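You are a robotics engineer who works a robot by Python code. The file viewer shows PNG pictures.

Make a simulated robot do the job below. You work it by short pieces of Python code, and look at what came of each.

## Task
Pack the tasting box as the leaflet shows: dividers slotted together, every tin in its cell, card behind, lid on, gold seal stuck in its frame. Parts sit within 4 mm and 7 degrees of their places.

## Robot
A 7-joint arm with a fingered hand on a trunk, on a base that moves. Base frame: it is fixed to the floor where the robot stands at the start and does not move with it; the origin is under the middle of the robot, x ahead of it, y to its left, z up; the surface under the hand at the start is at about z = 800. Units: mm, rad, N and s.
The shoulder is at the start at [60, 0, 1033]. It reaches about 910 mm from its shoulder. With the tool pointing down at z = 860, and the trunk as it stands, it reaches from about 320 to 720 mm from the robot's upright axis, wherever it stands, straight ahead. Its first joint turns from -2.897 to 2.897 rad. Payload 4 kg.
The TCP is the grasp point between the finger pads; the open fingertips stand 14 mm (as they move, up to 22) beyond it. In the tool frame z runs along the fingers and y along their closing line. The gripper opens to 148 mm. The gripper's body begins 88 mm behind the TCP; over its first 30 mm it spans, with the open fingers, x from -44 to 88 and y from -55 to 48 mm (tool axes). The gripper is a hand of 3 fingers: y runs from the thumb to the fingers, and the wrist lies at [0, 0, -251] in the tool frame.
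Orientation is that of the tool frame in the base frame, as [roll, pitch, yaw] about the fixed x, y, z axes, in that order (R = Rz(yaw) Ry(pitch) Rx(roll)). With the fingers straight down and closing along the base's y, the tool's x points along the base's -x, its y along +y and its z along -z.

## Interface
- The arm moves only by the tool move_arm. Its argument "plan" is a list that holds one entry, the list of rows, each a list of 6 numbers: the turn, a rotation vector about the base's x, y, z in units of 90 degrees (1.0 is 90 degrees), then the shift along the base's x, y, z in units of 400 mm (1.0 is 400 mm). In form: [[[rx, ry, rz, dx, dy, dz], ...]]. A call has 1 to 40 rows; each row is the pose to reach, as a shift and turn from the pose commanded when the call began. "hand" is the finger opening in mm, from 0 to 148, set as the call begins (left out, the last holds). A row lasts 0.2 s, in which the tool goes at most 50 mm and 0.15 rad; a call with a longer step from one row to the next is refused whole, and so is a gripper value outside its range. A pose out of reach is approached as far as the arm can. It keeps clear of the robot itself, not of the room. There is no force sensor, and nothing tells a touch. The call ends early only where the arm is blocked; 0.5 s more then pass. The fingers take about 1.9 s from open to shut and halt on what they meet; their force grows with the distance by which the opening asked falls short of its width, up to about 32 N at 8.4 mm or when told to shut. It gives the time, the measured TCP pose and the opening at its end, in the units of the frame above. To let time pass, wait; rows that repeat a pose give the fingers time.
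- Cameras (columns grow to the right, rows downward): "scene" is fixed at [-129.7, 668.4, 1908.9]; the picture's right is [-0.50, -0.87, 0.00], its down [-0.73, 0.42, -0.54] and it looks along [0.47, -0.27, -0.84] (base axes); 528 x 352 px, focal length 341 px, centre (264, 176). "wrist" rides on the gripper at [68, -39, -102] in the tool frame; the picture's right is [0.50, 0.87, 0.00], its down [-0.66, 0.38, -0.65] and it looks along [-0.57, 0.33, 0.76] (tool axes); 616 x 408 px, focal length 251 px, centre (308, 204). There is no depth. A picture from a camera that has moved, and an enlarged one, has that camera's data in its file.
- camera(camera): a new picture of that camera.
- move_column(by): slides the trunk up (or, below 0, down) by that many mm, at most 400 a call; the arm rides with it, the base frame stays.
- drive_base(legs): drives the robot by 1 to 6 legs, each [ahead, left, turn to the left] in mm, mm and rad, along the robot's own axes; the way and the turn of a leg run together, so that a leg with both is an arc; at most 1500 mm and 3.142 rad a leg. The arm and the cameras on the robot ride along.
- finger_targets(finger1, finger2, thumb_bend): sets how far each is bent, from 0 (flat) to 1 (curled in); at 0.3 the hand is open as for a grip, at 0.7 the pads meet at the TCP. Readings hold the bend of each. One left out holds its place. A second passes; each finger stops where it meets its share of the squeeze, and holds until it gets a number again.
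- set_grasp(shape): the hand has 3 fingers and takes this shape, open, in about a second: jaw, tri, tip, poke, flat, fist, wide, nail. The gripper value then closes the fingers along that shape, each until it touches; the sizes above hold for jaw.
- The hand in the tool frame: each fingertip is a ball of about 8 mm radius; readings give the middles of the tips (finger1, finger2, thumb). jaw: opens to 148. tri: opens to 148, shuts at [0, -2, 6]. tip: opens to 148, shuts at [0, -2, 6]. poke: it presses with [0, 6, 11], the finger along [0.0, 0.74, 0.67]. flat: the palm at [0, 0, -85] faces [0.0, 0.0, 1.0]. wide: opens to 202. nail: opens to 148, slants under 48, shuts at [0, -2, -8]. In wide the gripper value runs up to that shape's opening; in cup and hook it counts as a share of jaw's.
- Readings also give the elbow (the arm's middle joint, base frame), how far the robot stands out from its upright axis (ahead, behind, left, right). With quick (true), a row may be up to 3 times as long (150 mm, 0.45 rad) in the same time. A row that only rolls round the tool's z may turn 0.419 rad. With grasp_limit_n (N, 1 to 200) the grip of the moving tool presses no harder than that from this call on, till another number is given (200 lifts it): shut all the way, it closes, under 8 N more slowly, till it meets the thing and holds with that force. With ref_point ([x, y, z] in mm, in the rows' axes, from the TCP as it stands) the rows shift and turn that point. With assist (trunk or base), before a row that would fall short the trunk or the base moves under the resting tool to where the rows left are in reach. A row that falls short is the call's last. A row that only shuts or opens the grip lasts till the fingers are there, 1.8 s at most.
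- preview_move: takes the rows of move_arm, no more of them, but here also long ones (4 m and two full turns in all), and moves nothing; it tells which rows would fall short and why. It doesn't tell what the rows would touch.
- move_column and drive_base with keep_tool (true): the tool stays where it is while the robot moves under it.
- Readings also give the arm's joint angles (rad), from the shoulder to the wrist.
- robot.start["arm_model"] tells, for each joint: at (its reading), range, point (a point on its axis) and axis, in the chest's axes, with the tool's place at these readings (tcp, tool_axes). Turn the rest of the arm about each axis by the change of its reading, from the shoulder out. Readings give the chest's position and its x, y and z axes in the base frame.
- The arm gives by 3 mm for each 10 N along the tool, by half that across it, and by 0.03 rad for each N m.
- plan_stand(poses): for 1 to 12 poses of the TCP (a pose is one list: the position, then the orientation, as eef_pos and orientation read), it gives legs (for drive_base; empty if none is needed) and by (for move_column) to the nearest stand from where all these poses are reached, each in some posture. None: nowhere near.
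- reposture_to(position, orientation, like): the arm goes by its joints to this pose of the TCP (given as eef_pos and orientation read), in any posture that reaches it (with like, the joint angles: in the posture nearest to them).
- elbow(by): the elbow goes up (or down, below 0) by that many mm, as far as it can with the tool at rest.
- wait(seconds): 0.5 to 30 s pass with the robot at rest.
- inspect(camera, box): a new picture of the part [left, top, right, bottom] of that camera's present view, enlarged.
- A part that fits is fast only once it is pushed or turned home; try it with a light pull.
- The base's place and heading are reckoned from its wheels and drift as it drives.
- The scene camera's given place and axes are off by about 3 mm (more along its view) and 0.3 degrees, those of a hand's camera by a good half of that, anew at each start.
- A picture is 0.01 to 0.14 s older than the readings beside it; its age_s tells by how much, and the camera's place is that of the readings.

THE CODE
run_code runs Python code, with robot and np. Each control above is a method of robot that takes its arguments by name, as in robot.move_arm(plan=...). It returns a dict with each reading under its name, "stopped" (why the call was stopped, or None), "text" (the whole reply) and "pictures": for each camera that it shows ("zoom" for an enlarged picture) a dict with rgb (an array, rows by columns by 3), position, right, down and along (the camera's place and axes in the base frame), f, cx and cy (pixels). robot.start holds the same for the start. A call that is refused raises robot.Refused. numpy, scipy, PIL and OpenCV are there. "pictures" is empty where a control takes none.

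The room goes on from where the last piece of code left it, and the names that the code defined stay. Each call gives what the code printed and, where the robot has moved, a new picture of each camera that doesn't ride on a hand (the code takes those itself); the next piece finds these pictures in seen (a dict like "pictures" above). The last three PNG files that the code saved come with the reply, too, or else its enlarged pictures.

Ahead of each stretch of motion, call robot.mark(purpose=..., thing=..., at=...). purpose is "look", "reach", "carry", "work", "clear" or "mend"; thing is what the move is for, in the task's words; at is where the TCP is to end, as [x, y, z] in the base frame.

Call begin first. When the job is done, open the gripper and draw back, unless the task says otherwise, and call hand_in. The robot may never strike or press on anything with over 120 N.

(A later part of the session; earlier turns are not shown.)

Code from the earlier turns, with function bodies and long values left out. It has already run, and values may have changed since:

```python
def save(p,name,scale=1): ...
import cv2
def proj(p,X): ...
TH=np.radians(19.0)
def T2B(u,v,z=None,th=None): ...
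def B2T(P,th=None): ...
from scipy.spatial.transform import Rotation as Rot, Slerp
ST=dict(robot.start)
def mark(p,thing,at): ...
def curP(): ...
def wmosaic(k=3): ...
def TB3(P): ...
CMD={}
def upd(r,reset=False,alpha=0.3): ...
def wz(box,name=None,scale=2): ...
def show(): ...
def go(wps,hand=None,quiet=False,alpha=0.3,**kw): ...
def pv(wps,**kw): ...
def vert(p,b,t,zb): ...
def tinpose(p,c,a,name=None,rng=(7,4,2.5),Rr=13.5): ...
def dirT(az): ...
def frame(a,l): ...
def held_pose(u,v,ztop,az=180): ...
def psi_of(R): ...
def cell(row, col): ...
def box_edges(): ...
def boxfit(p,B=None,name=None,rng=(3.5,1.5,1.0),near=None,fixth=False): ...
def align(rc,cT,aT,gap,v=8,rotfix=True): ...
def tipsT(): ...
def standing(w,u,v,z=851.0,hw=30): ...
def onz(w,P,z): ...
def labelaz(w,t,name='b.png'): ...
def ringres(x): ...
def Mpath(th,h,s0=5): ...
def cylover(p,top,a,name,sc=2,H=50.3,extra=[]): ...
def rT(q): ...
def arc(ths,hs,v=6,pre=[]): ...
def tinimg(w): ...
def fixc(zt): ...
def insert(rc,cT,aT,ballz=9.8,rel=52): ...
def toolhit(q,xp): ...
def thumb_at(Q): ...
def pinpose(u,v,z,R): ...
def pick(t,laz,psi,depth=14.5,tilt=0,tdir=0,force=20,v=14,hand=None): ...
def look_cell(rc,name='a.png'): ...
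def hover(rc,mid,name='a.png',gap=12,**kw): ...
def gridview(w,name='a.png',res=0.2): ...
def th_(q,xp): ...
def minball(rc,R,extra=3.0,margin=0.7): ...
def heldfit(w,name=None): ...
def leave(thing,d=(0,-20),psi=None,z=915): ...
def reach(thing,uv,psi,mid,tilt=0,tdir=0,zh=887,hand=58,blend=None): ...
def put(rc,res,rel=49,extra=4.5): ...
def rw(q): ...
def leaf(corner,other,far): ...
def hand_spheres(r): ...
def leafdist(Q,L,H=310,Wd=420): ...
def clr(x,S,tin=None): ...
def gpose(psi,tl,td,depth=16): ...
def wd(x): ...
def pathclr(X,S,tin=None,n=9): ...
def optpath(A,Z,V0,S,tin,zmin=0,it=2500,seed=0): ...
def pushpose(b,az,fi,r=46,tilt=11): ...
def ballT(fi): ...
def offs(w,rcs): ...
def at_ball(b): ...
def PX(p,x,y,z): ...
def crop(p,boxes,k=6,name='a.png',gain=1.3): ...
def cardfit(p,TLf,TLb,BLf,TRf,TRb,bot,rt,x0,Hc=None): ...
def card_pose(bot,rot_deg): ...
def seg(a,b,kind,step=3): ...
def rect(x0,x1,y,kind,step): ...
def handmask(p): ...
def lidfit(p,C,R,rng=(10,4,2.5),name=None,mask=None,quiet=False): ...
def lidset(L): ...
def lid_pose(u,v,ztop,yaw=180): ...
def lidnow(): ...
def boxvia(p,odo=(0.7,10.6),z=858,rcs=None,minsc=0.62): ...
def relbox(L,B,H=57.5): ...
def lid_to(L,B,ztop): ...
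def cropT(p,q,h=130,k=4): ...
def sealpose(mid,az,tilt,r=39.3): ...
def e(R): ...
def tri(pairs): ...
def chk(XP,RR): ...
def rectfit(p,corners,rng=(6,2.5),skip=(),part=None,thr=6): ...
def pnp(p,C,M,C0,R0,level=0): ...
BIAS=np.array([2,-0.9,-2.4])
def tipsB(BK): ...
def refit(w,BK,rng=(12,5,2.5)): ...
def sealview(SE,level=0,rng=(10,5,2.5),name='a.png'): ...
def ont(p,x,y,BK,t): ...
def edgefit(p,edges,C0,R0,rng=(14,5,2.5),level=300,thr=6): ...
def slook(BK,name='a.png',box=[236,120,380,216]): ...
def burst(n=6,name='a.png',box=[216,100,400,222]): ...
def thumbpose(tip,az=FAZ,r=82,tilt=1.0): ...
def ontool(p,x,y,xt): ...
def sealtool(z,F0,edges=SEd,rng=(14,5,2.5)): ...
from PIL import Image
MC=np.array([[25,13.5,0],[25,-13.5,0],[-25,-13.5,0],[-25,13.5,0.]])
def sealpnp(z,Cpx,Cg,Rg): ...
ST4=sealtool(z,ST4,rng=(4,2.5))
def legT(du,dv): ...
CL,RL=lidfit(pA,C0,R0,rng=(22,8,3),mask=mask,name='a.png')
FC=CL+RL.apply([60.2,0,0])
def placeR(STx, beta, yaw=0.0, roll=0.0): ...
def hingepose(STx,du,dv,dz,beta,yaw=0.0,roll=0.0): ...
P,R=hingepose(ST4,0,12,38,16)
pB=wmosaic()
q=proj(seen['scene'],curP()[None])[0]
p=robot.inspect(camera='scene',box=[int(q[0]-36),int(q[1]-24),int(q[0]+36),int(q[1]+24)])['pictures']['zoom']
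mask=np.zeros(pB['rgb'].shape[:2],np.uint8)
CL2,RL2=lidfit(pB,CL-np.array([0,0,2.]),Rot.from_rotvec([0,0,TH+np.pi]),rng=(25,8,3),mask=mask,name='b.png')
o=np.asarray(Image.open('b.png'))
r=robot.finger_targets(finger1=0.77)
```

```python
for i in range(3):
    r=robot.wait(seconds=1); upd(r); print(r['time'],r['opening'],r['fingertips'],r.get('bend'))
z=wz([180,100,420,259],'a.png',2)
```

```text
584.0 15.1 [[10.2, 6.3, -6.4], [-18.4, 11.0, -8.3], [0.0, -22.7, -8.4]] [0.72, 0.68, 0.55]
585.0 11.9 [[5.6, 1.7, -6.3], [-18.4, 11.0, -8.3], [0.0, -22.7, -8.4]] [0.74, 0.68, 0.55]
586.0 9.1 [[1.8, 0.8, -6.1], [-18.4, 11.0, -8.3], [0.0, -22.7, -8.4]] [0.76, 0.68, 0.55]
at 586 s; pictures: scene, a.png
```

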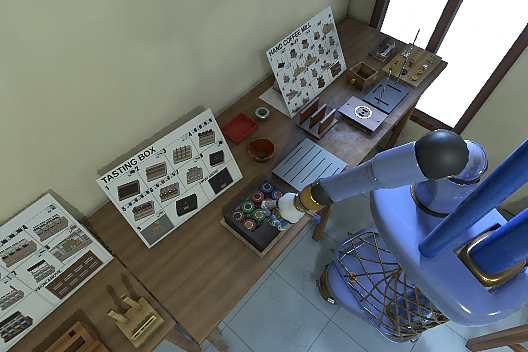

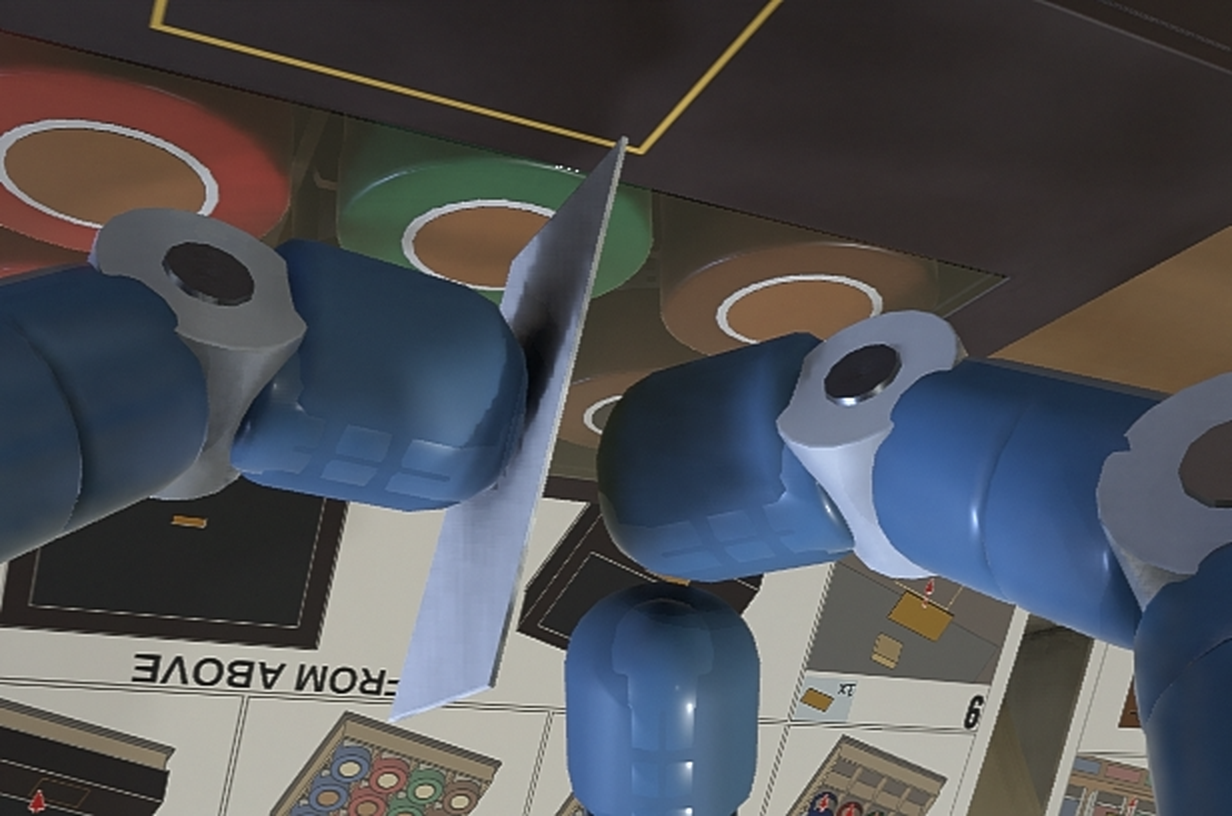

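```python
for i in range(2):
    r=robot.wait(seconds=1); upd(r); print(r['time'],r['opening'],r['fingertips'],r.get('bend'))
z=wz([180,100,420,259],'a.png',2)
zf=wz([195,45,345,144],'b.png',2)
```

```text
587.0 6.7 [[-2.2, -1.0, -6.1], [-18.4, 11.0, -8.3], [0.0, -22.7, -8.4]] [0.77, 0.68, 0.55]
588.0 5.8 [[-4.1, -1.7, -4.6], [-18.4, 11.0, -8.3], [0.0, -22.7, -8.4]] [0.78, 0.68, 0.55]
at 588 s; pictures: scene, a.png, b.png
```

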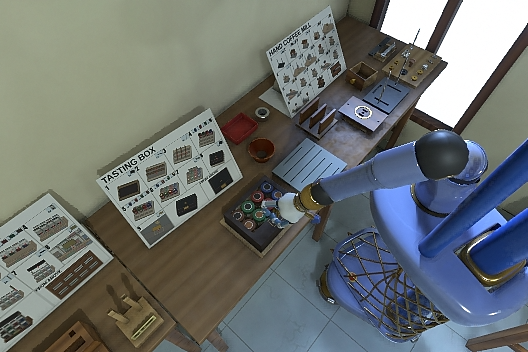

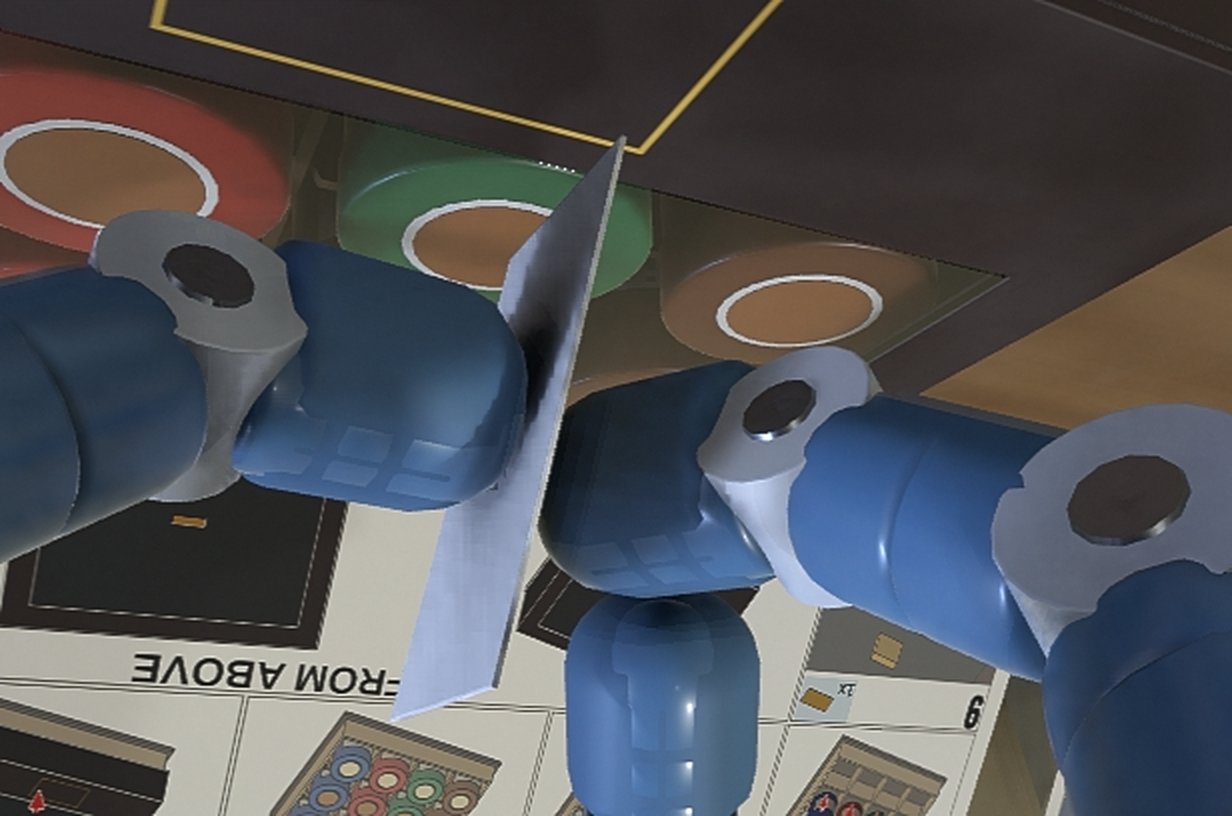

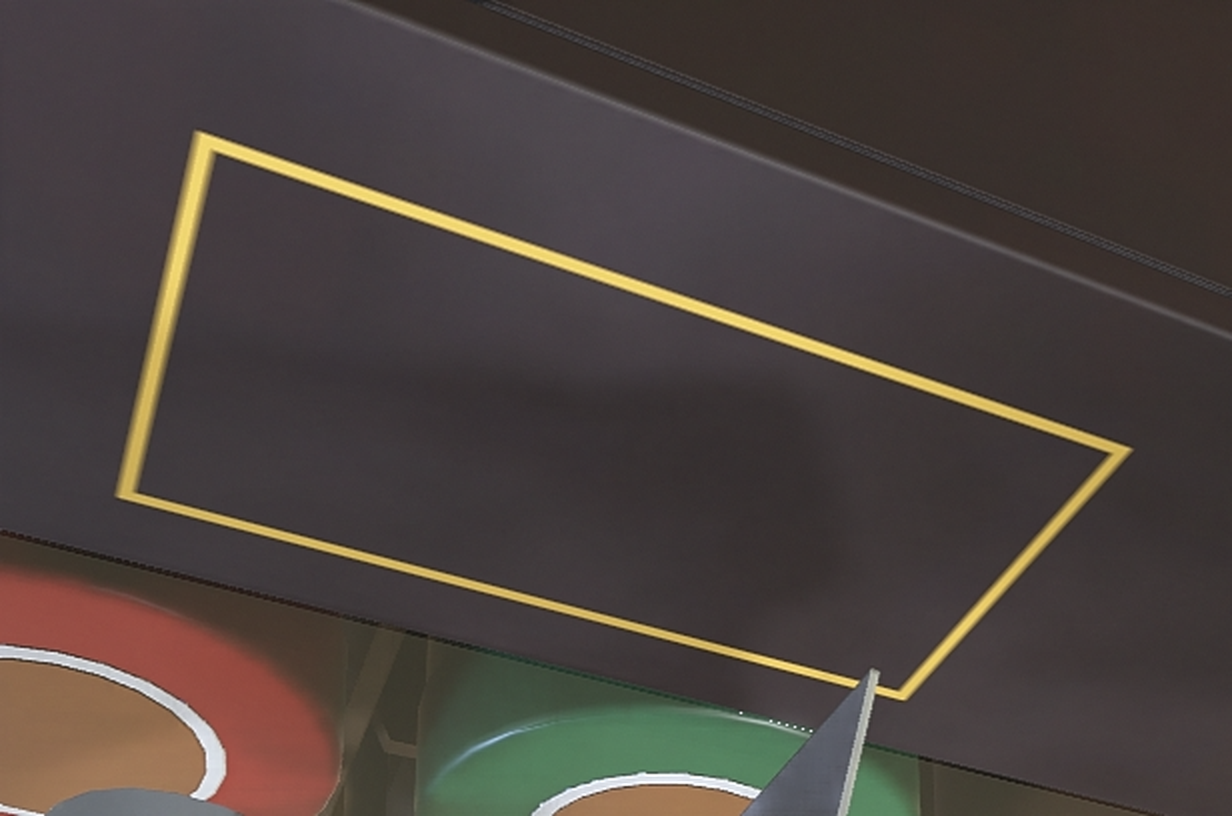

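```python
Cpx=np.array([[508,259],[620,136],[493,686],[391,721]])/2
ST5=sealpnp(z,Cpx,np.array([2,-16,-11.]),ST4[1])
ST5=sealtool(z,ST5,rng=(3,2)); print((ST5[1].apply(MC)+ST5[0]-BIAS).round(1))
MF=np.array([[-14.8,-26.62,0],[-14.8,26.62,0],[14.8,26.62,0],[14.8,-26.62,0]])
Fpx=np.array([[205,141],[1119,453],[901,694],[127,491]])/2
for lv in (0,2000): Ff=pnp(zf,Fpx,MF,TB3(np.array([394,286,864.])),Rot.from_rotvec([0,0,TH]),level=lv)
Ri=ST5[1].inv()
for t in ST['fingertips']: print('tip in seal (long,h,glue)',Ri.apply(np.array(t)+BIAS-ST5[0]).round(1))
print('hinge now',B2T(z['P']+z['R'].apply(ST5[0]+ST5[1].apply([8.5,0,0]))).round(1))
```

```text
at [393.9  290.59 906.26] normal [ -0.88 -55.85] az 97.58 res 0.29
  in tool (true) [ -0.8 -16.   -6. ] normal [-0.01 -1.   -0.09] long [ 0.51 -0.09  0.86]
[[  0.3 -18.7  22.3]
 [ 23.5 -17.7   8.6]
 [ -1.9 -13.4 -34.2]
 [-25.2 -14.4 -20.5]]
at [391.48 290.09 906.83] normal [ -1.65 -55.71] az 91.21 res 0.27
  in tool (true) [  1.  -16.3  -7.8] normal [ 0.   -1.   -0.09] long [ 0.49 -0.08  0.87]
[[  1.4 -18.9  20.5]
 [ 25.  -17.5   7.4]
 [  0.5 -13.7 -36. ]
 [-23.  -15.  -22.9]]
at [393.92 286.83 862.69] normal [ 0.47 -0.43] az -0.49 res 0.21
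at [393.82 286.82 862.79] normal [ 0.   -0.01] az -0.8 res 1.36
tip in seal (long,h,glue) [ -0.9   5.3 -14.8]
tip in seal (long,h,glue) [-12.   15.3 -27.2]
tip in seal (long,h,glue) [-0.5  0.9  6.5]
hinge now [391.4 292.1 898.6]
at 588 s; pictures: none, as the robot has not moved
```

```python
FC=TB3(np.array([393.9,286.8,862.8])); YW=-0.5
W=[(*hingepose(ST5,0,13,24,18,YW),8),(*hingepose(ST5,0,12.5,17,18,YW),4),(*hingepose(ST5,0,8.5,14,16,YW),4),(*hingepose(ST5,0,4.5,10.5,12,YW),4)]
pv(W,blend=4)
mark('carry','gold seal',W[-1][0])
r=go(W,blend=4); print(r['fingertips'])
z=wz([180,80,420,239],'a.png',2)
```

```text
8 rows; every row is in reach
fingertips at the last pose, as now bent (base frame): [[280.0, 427.0, 885.0], [286.0, 440.0, 898.0], [283.0, 406.0, 880.0]]
t 590.0 T [400.2 316.8 880.1] err [-0.7 -0.1  0.9] psi 92.60 zaxisT [ 0.4869  0.2671 -0.8316] open 6.0 q [-1.77, 0.819, -0.602, 2.087, -0.562, -0.22, 0.134] stop None
[[-4.0, -2.7, -4.4], [-18.4, 11.0, -8.3], [0.0, -22.7, -8.4]]
at 590 s; pictures: scene, a.png
```

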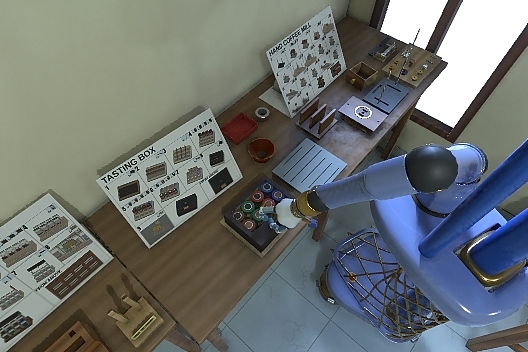

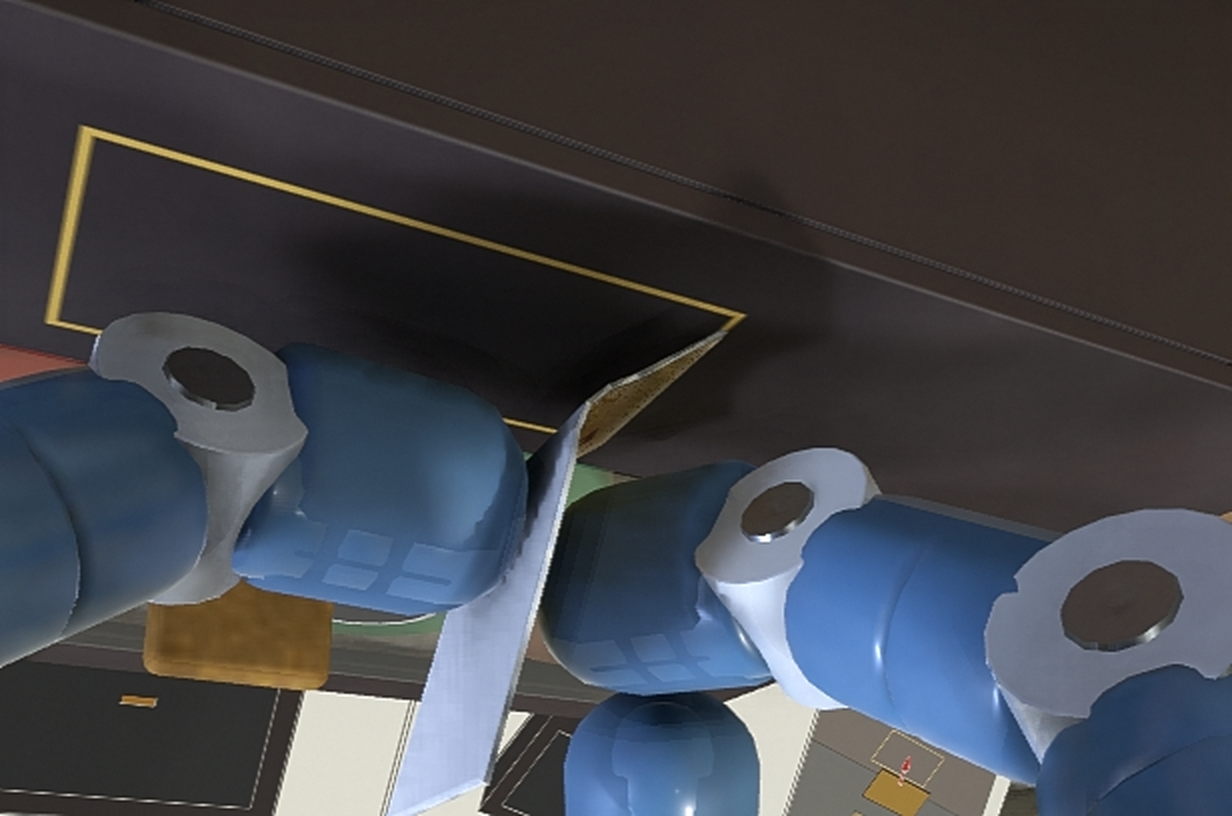

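```python
z2=wz([270,125,350,178],'a.png',2)
print('seal front corner',PX(z,722/2,333/2,862.8+0.3).round(1),'frame corner',PX(z,738/2,317/2,862.8).round(1),'other',PX(z,86/2,133/2,862.8).round(1),PX(z,53/2,320/2,862.8).round(1))
Fq=pnp(z,np.array([[86,133],[738,317],[53,320]])/2,MF[[0,1,3]],FC,Rot.from_rotvec([0,0,TH]),level=500)
```

```text
seal front corner [383.4 314.6 863.1] frame corner [380.7 314.6 862.8] other [380.1 260.5 862.8] [409.6 260.4 862.8]
at [394.02 287.06 863.51] normal [ 0.03 -0.04] az -0.44 res 0.92
at 590 s; pictures: a.png
```

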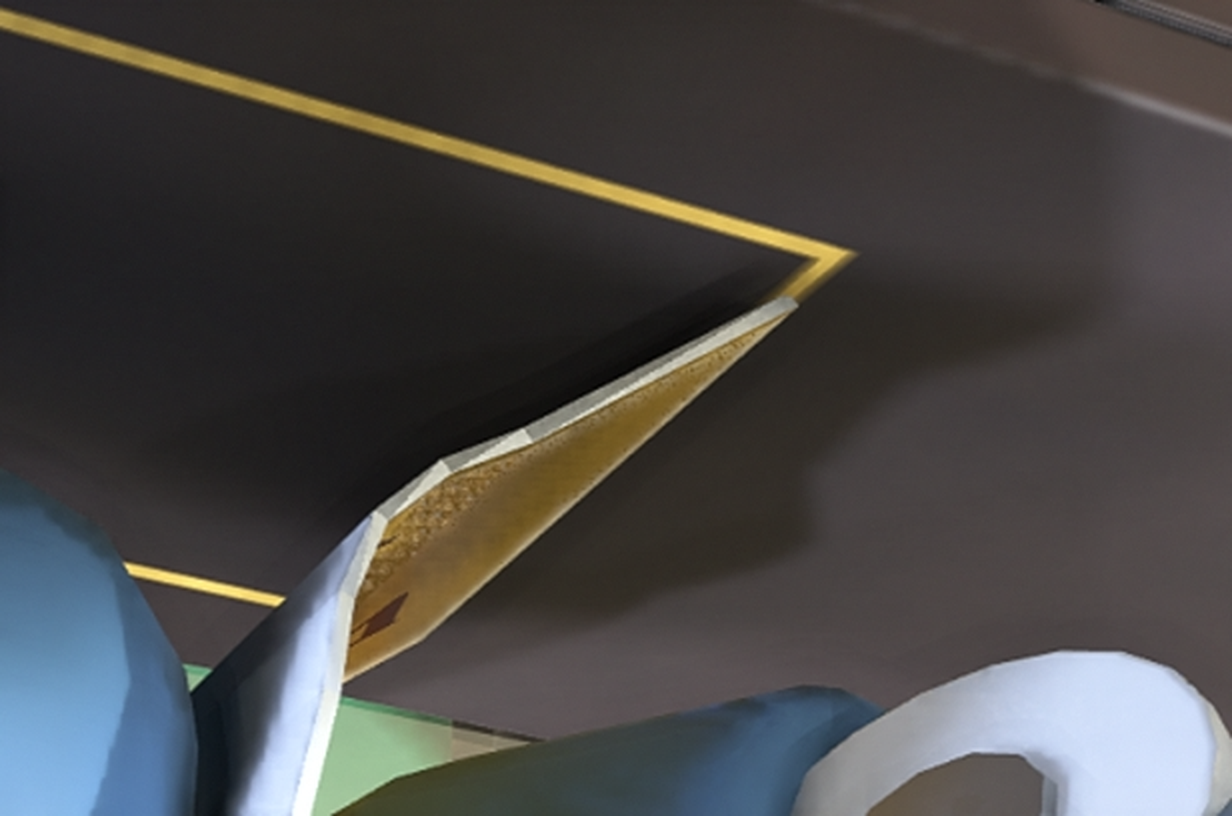

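```python
zl=863.5
a=PX(z2,797/2,307/2,zl+0.5); b=PX(z2,425/2,638/2,zl+0.5); f=PX(z2,838/2,256/2,zl); f2=PX(z2,0,17/2,zl); f3=PX(z2,128/2,568/2,zl); f4=PX(z2,280/2,600/2,zl)
print(a.round(1),b.round(1),'len',np.linalg.norm(a-b).round(1),'az',np.degrees(np.arctan2(*(b-a)[1::-1])).round(1)); print(f.round(1),f2.round(1),f3.round(1),f4.round(1))
print('hinge now',B2T(z['P']+z['R'].apply(ST5[0]+ST5[1].apply([8.5,0,0]))).round(1))
Cpx=np.array([[487,781],[588,404]])/2
print(proj(z,z['P']+z['R'].apply(ST5[0]+ST5[1].apply(np.array([[-25,-13.5,0],[-25,13.5,0],[5.5,-13.5,0],[8.5,-13.5,0]]))))*2)
```

```text
[381.8 314.2 864. ] [408.7 314.8 864. ] len 26.9 az 1.4
[379.4 314.2 863.5] [379.1 288.  863.5] [409.1 303.5 863.5] [409.1 309.3 863.5]
hinge now [393.4 299.7 874. ]
[[501.47707479 785.98891769]
 [389.17318928 827.69965017]
 [584.148459   424.67482545]
 [591.35488018 393.17926563]]
at 590 s; pictures: none, as the robot has not moved
```

```python
FC=TB3(np.array([394.1,287.2,863.4])); YW=-1.8
W=[(*hingepose(ST5,-1.2,0.5,7.5,8,YW),3),(*hingepose(ST5,-1.2,-1,4,2,YW),3)]
mark('carry','gold seal',W[-1][0])
r=go(W,blend=3); print(r['fingertips'],tipsT().round(1))
z=wz([180,80,420,239],'a.png',2); z2=wz([270,130,360,190],'b.png',2)
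```

```text
t 591.4 T [400.9 312.5 870.9] err [0.9 0.1 0.5] psi 91.16 zaxisT [ 0.488   0.1116 -0.8657] open 6.0 q [-1.714, 0.822, -0.492, 1.977, -0.607, 0.054, 0.117] stop None
[[-4.0, -2.7, -4.4], [-18.4, 11.0, -8.3], [0.0, -22.7, -8.4]] [[402.3 309.2 876.3]
 [412.7 321.8 888.3]
 [397.2 289.  875.5]]
at 592 s; pictures: scene, a.png, b.png
```

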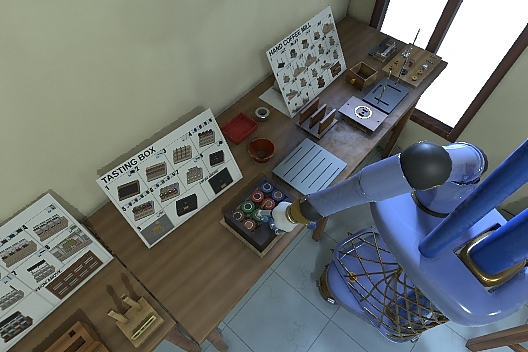

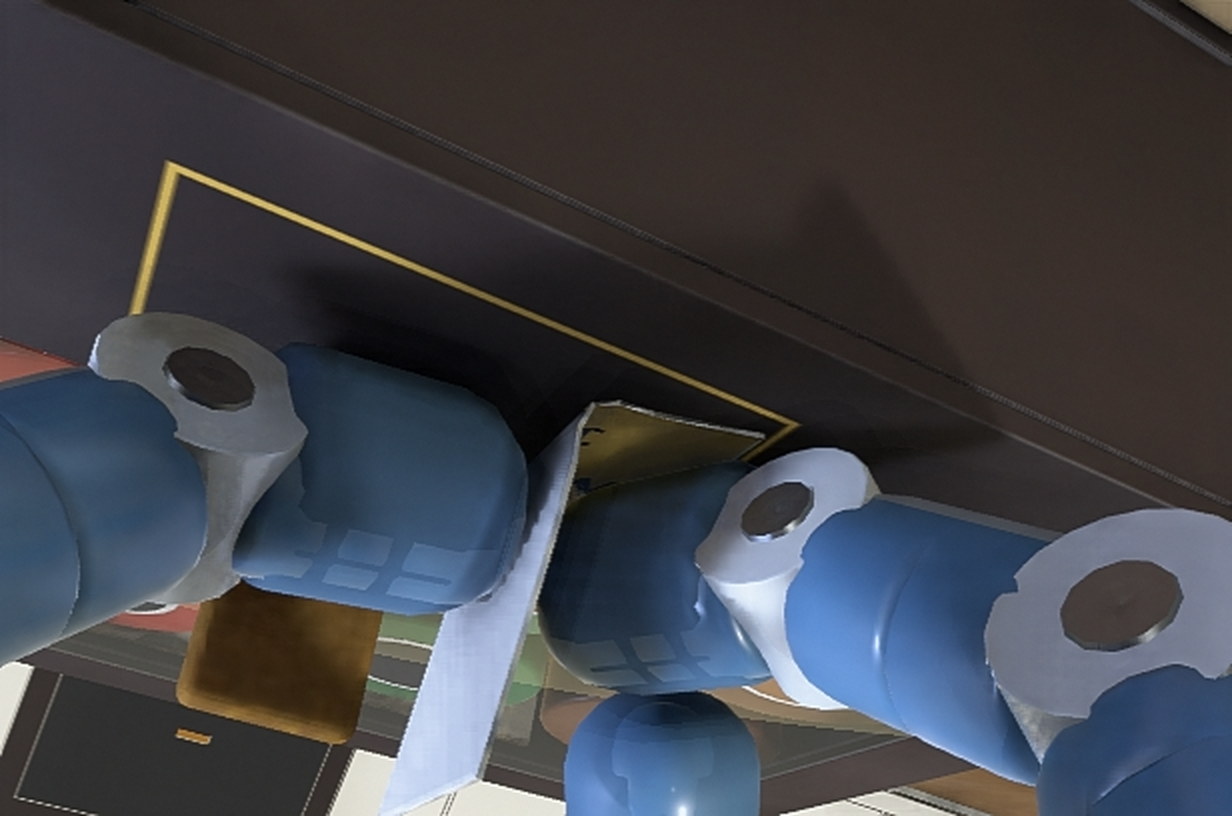

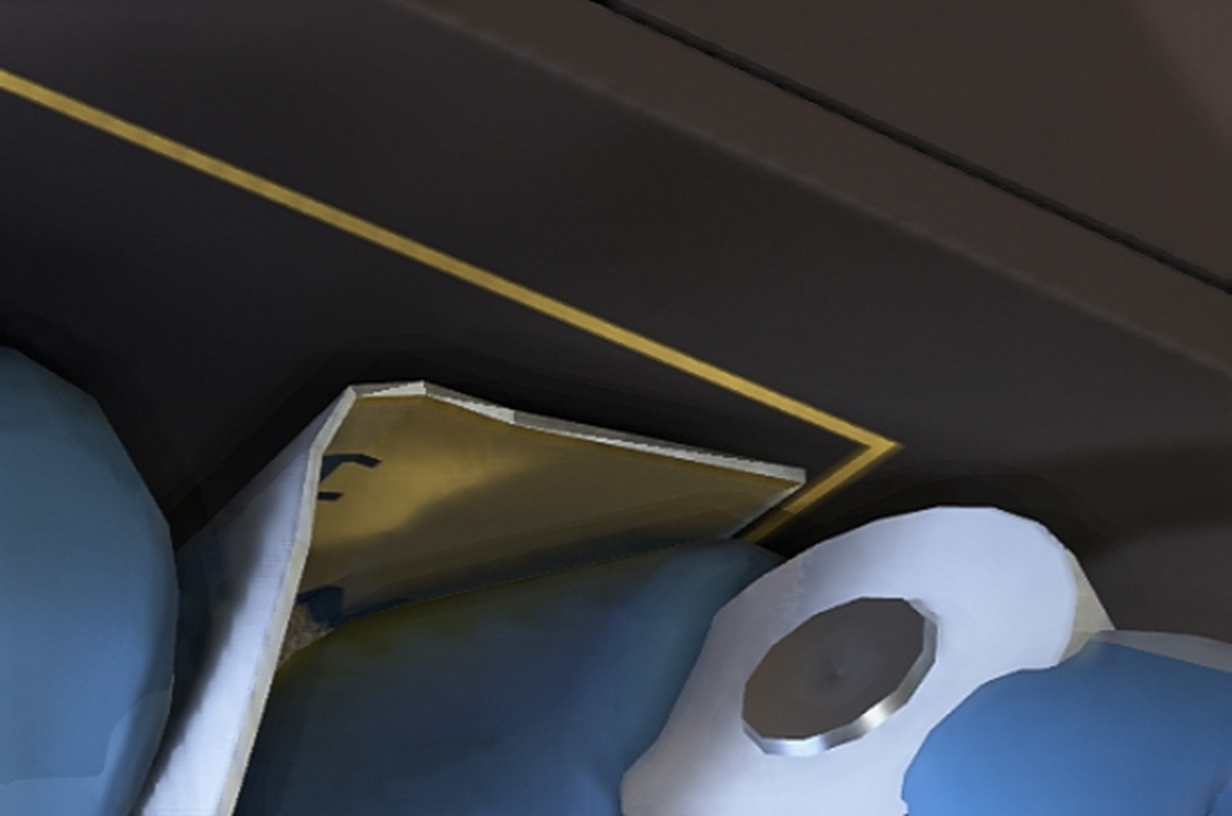

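```python
def wingchk(z,z2,fr,fc,fl,cor,e2):
    # solve lid height from the frame's long side, then wing corner against the frame's corner
    for zl in np.arange(860,868,0.1):
        if np.linalg.norm(PX(z,*np.array(fr)/2,zl)-PX(z2,*np.array(fc)/2,zl))<=53.25: break
    f=PX(z2,*np.array(fc)/2,zl); f0=PX(z,*np.array(fr)/2,zl); a=PX(z2,*np.array(cor)/2,zl+0.5); b=PX(z2,*np.array(e2)/2,zl+0.5); g=PX(z2,*np.array(fl)/2,zl)
    print('zl %.1f'%zl,'frame corner',f.round(1),'frame az',np.degrees(np.arctan2(*(f-f0)[1::-1])).round(1),'wing corner err',(a-f-[1.3,-1.6,0.5]).round(1),'end edge az',np.degrees(np.arctan2(*(b-a)[1::-1])).round(1),'frame end az',np.degrees(np.arctan2(*(g-f)[1::-1])).round(1)); return zl
zl=wingchk(z,z2,(173,169),(882,445),(752,537),(805,480),(730,537))
print('hinge now',B2T(z['P']+z['R'].apply(ST5[0]+ST5[1].apply([8.5,0,0]))).round(1)); print('tips (camera terms)',np.array([B2T(z['P']+z['R'].apply(t+BIAS)) for t in ST['fingertips']]).round(1))
```

```text
zl 863.8 frame corner [379.4 313.8 863.8] frame az 89.4 wing corner err [1.6 0.5 0. ] end edge az 1.1 frame end az -0.2
hinge now [393.7 294.8 867.8]
tips (camera terms) [[399.4 308.1 877.3]
 [409.8 320.7 889.3]
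 [394.3 287.9 876.5]]
at 592 s; pictures: none, as the robot has not moved
```

```python
YW=-2.3
W=[(*hingepose(ST5,-2.6,-1.4,2.5,-2,YW),2.5),(*hingepose(ST5,-2.4,-1.2,0.3,-6,YW),2)]
mark('carry','gold seal',W[-1][0])
r=go(W,blend=2); print(r['fingertips'],tipsT().round(1))
z=wz([180,80,420,239],'a.png',2); z2=wz([280,140,370,200],'b.png',2)
```

```text
t 593.0 T [399.4 312.6 865.2] err [0.3 0.2 1.2] psi 90.57 zaxisT [ 0.4873 -0.0149 -0.8731] open 6.1 q [-1.672, 0.845, -0.401, 1.878, -0.604, 0.274, 0.063] stop None
[[-5.0, -1.7, -5.5], [-18.4, 11.0, -8.3], [0.0, -22.7, -8.4]] [[401.1 311.1 872.5]
 [411.3 324.1 881.1]
 [395.5 290.  873. ]]
at 593 s; pictures: scene, a.png, b.png
```

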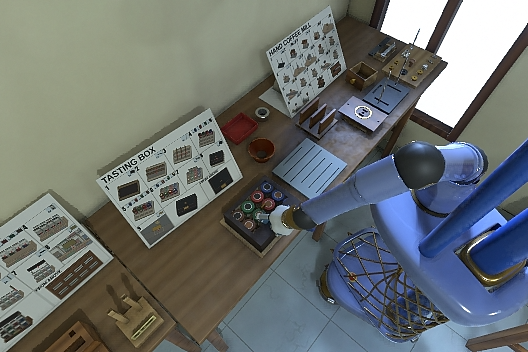

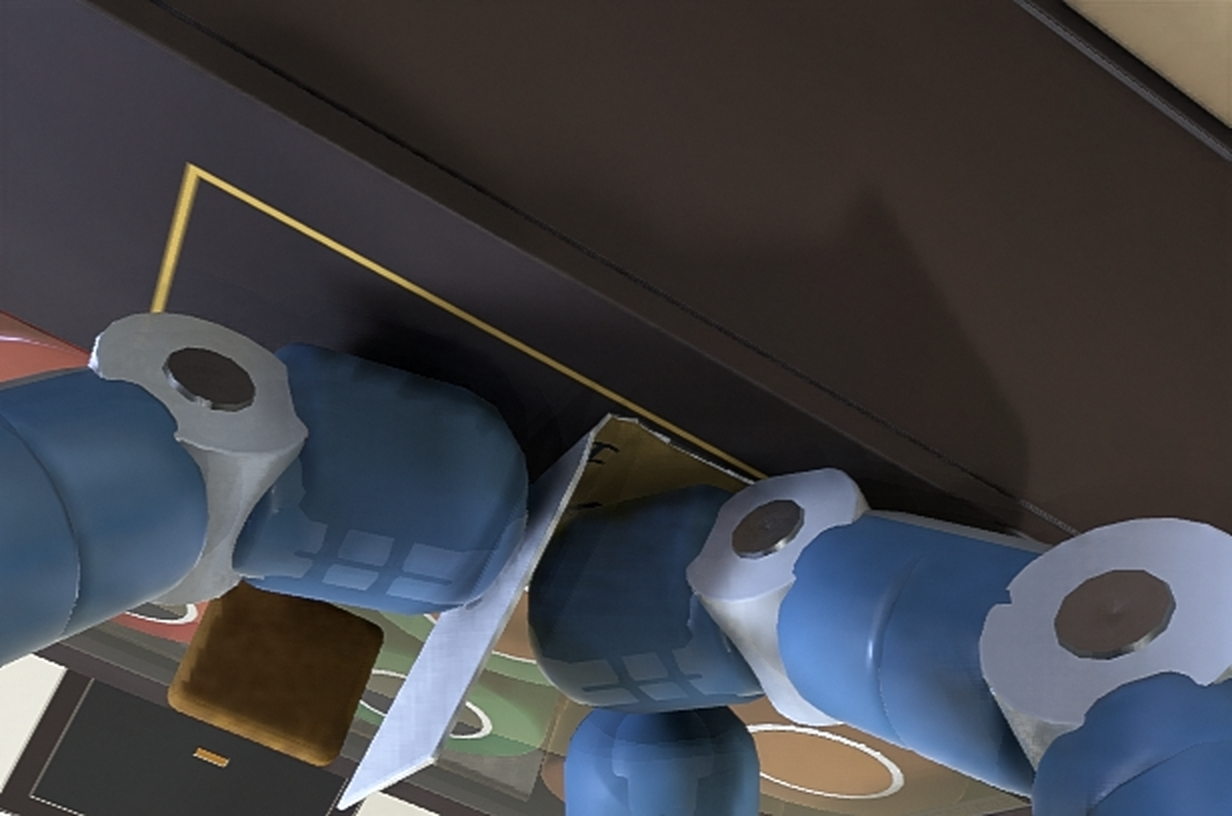

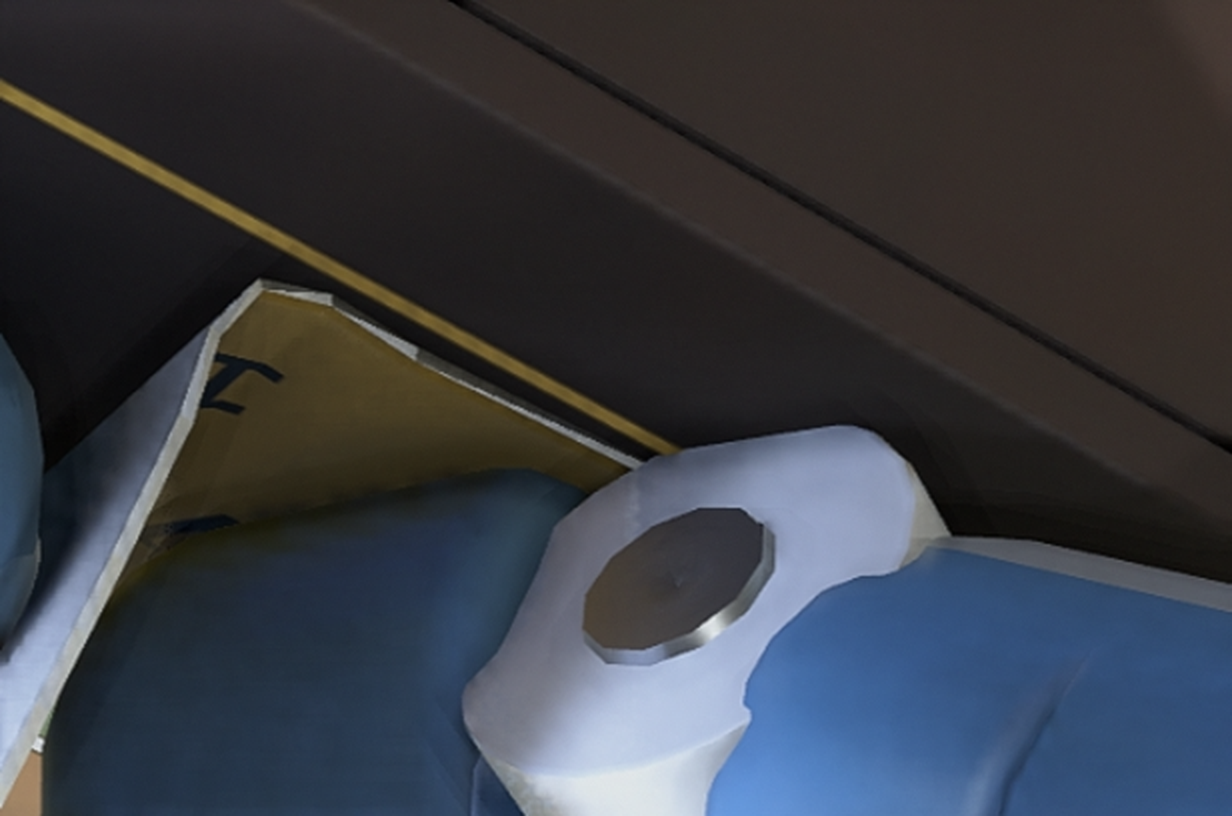

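```python
for zl in (863.0,863.8,864.6):
    f0=PX(z,195/2,172/2,zl); f1=PX(z2,0,92/2,zl); f2=PX(z2,675/2,450/2,zl); g=PX(z,159/2,310/2,zl)
    print(zl,'frame right corner',f0.round(1),'long az',np.degrees(np.arctan2(*(f2-f0)[1::-1])).round(1),'end az',np.degrees(np.arctan2(*(g-f0)[1::-1])).round(1),'line',f1.round(1),f2.round(1))
    for px in [(262,292),(330,306),(418,360),(634,470)]: print('   ',(PX(z2,*np.array(px)/2,zl+0.6)-f0).round(1))
print('hinge pred',B2T(z['P']+z['R'].apply(ST5[0]+ST5[1].apply([8.5,0,0]))).round(1)); print('tips (camera terms)',np.array([B2T(z['P']+z['R'].apply(t+BIAS)) for t in ST['fingertips']]).round(1))
# middle segment: intersect front edge points with plane u=const
def onU(p,x,y,u):
    d=B2T(np.array(p['along'])+np.array(p['right'])*(x-p['cx'])/p['f']+np.array(p['down'])*(y-p['cy'])/p['f']); o=B2T(np.array(p['position'])); return o+d*(u-o[0])/d[0]
for uu in (380.0,381.0): print(uu,[onU(z,*np.array(q)/2,uu).round(1) for q in [(435,760),(548,530),(590,440),(608,416),(632,422),(668,440)]])
```

```text
863.0 frame right corner [379.4 261.4 863. ] long az 89.7 end az -0.6 line [379.7 287.9 863. ] [379.7 312.8 863. ]
    [ 2.5 36.9  0.6]
    [ 1.4 38.9  0.6]
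    [ 1.8 42.4  0.6]
    [ 1.6 50.7  0.6]
863.8 frame right corner [378.2 261.6 863.8] long az 89.7 end az -0.6 line [378.5 287.7 863.8] [378.5 312.3 863.8]
    [ 2.4 36.4  0.6]
    [ 1.3 38.4  0.6]
    [ 1.7 41.8  0.6]
    [ 1.5 50.   0.6]
864.6 frame right corner [377.  261.8 864.6] long az 89.7 end az -0.6 line [377.3 287.5 864.6] [377.3 311.8 864.6]
    [ 2.4 35.9  0.6]
    [ 1.3 37.8  0.6]
    [ 1.7 41.3  0.6]
    [ 1.5 49.3  0.6]
hinge pred [392.  294.7 864.5]
tips (camera terms) [[398.2 310.2 873.6]
 [408.4 323.2 882.3]
 [392.6 289.1 874.2]]
380.0 [array([380. , 293.6, 897.5]), array([380. , 295.9, 876.8]), array([380. , 296.8, 867.6]), array([380. , 297.6, 864.7]), array([380. , 299.7, 864.2]), array([380. , 303.2, 864.1])]
381.0 [array([381. , 293.8, 897.2]), array([381. , 296.2, 876.3]), array([381., 297., 867.]), array([381. , 297.8, 864.1]), array([381. , 300. , 863.5]), array([381. , 303.6, 863.4])]
at 593 s; pictures: none, as the robot has not moved
```

```python
P0_=CMD['P'].copy()
mark('work','gold seal',P0_+T2B(0,-1.3,-4))
r=go([(P0_+T2B(0,-1.3,0),None,1.5),(P0_+T2B(0,-1.3,-4),None,1.5)],blend=0.5,alpha=0); print(r['fingertips'],tipsT().round(1))
r=robot.wait(seconds=0.7); upd(r,alpha=0); show(); print(r['fingertips'])
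z=wz([180,80,420,239],'a.png',2); z2=wz([280,140,370,200],'b.png',2)
```

```text
t 594.2 T [398.2 311.8 863.4] err [-1.5  0.9  4. ] psi 90.57 zaxisT [ 0.4854 -0.0139 -0.8742] open 6.1 q [-1.674, 0.848, -0.401, 1.878, -0.604, 0.267, 0.066] stop None
[[-7.7, -2.5, -6.8], [-18.4, 11.0, -8.3], [0.0, -22.7, -8.4]] [[401.6 309.6 873.1]
 [410.1 323.3 879.3]
 [394.3 289.2 871.2]]
t 594.9 T [398.2 311.8 863.4] err [-1.4  0.9  4. ] psi 90.59 zaxisT [ 0.4851 -0.014  -0.8743] open 6.1 q [-1.674, 0.848, -0.4, 1.878, -0.604, 0.269, 0.066] stop None
[[-7.7, -2.5, -6.8], [-18.4, 11.0, -8.3], [0.0, -22.7, -8.4]]
at 595 s; pictures: scene, a.png, b.png
```

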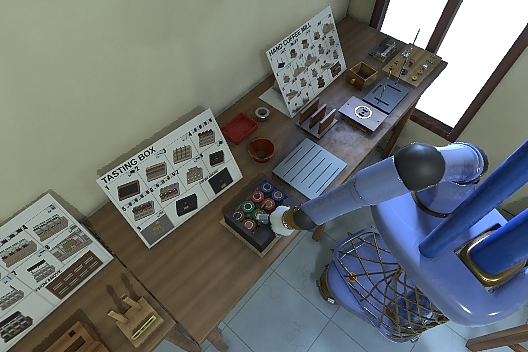

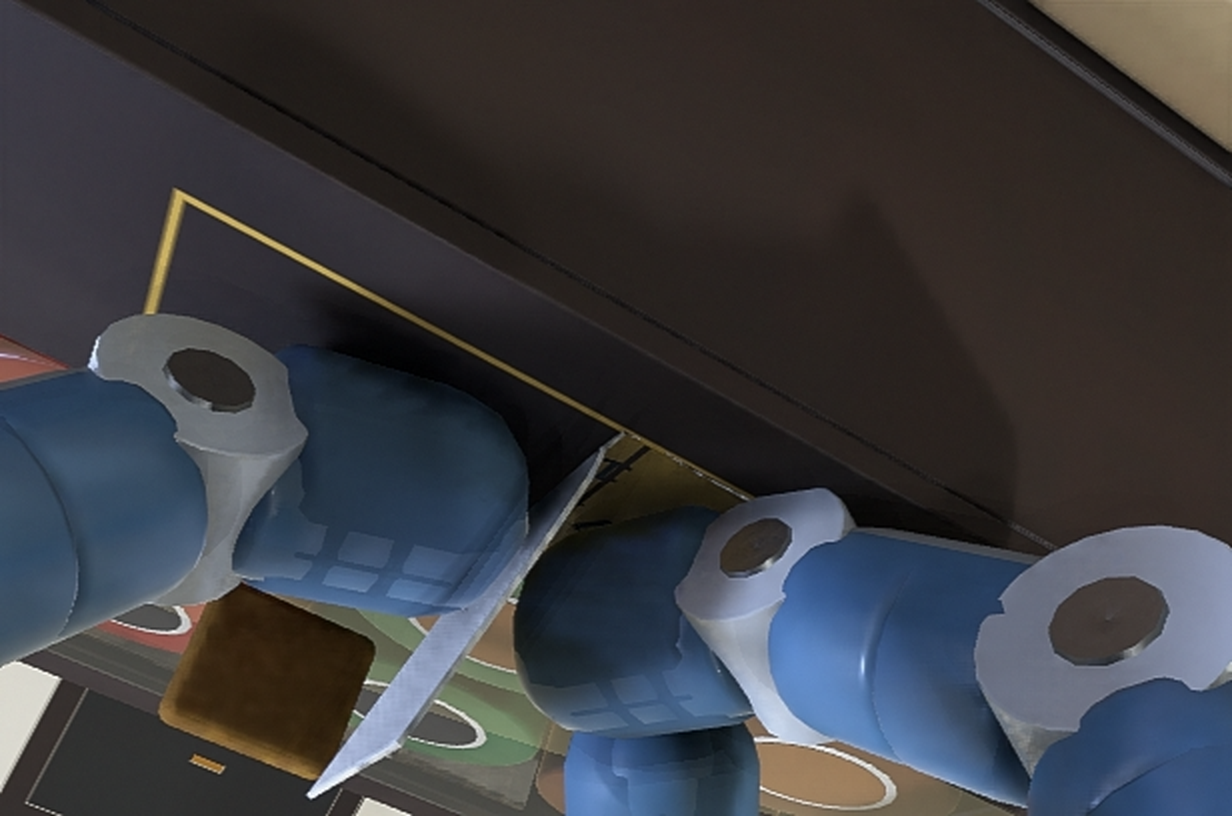

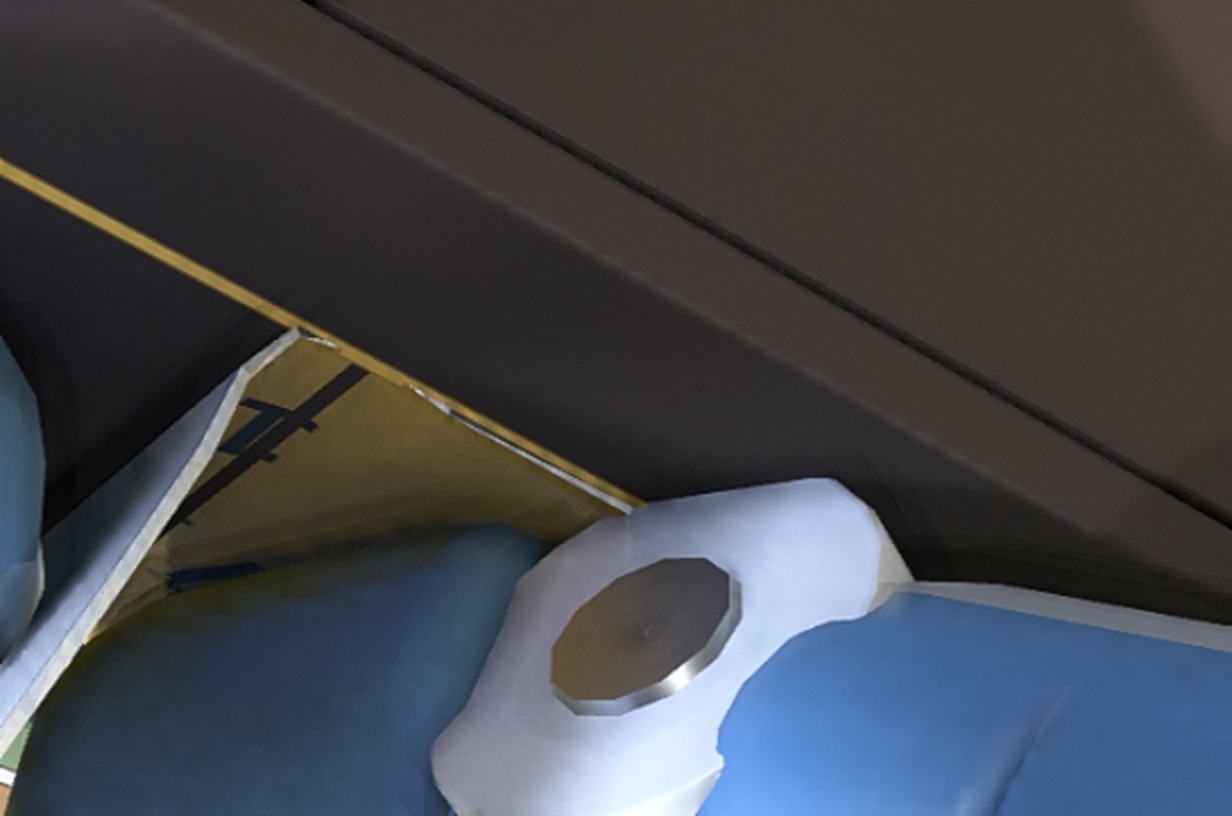

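```python
P1_=P0_+T2B(0,-3.5,6)
mark('clear','gold seal',P1_)
r=go([(P0_+T2B(0,-1.3,0),None,2.5),(P1_,None,2)],blend=1,alpha=0.3); print(r['fingertips'],tipsT().round(1))
z=wz([180,80,420,239],'a.png',2); z2=wz([280,130,370,190],'b.png',2)
```

```text
t 596.3 T [400.1 308.9 870. ] err [ 1.2 -0.1 -0.8] psi 90.48 zaxisT [ 0.4884 -0.0169 -0.8724] open 7.1 q [-1.67, 0.831, -0.403, 1.887, -0.607, 0.276, 0.058] stop None
[[-3.0, -0.8, -3.4], [-18.4, 11.0, -8.3], [0.0, -22.7, -8.4]] [[401.1 308.2 874.4]
 [412.  320.4 885.9]
 [396.2 286.4 877.9]]
at 596 s; pictures: scene, a.png, b.png
```

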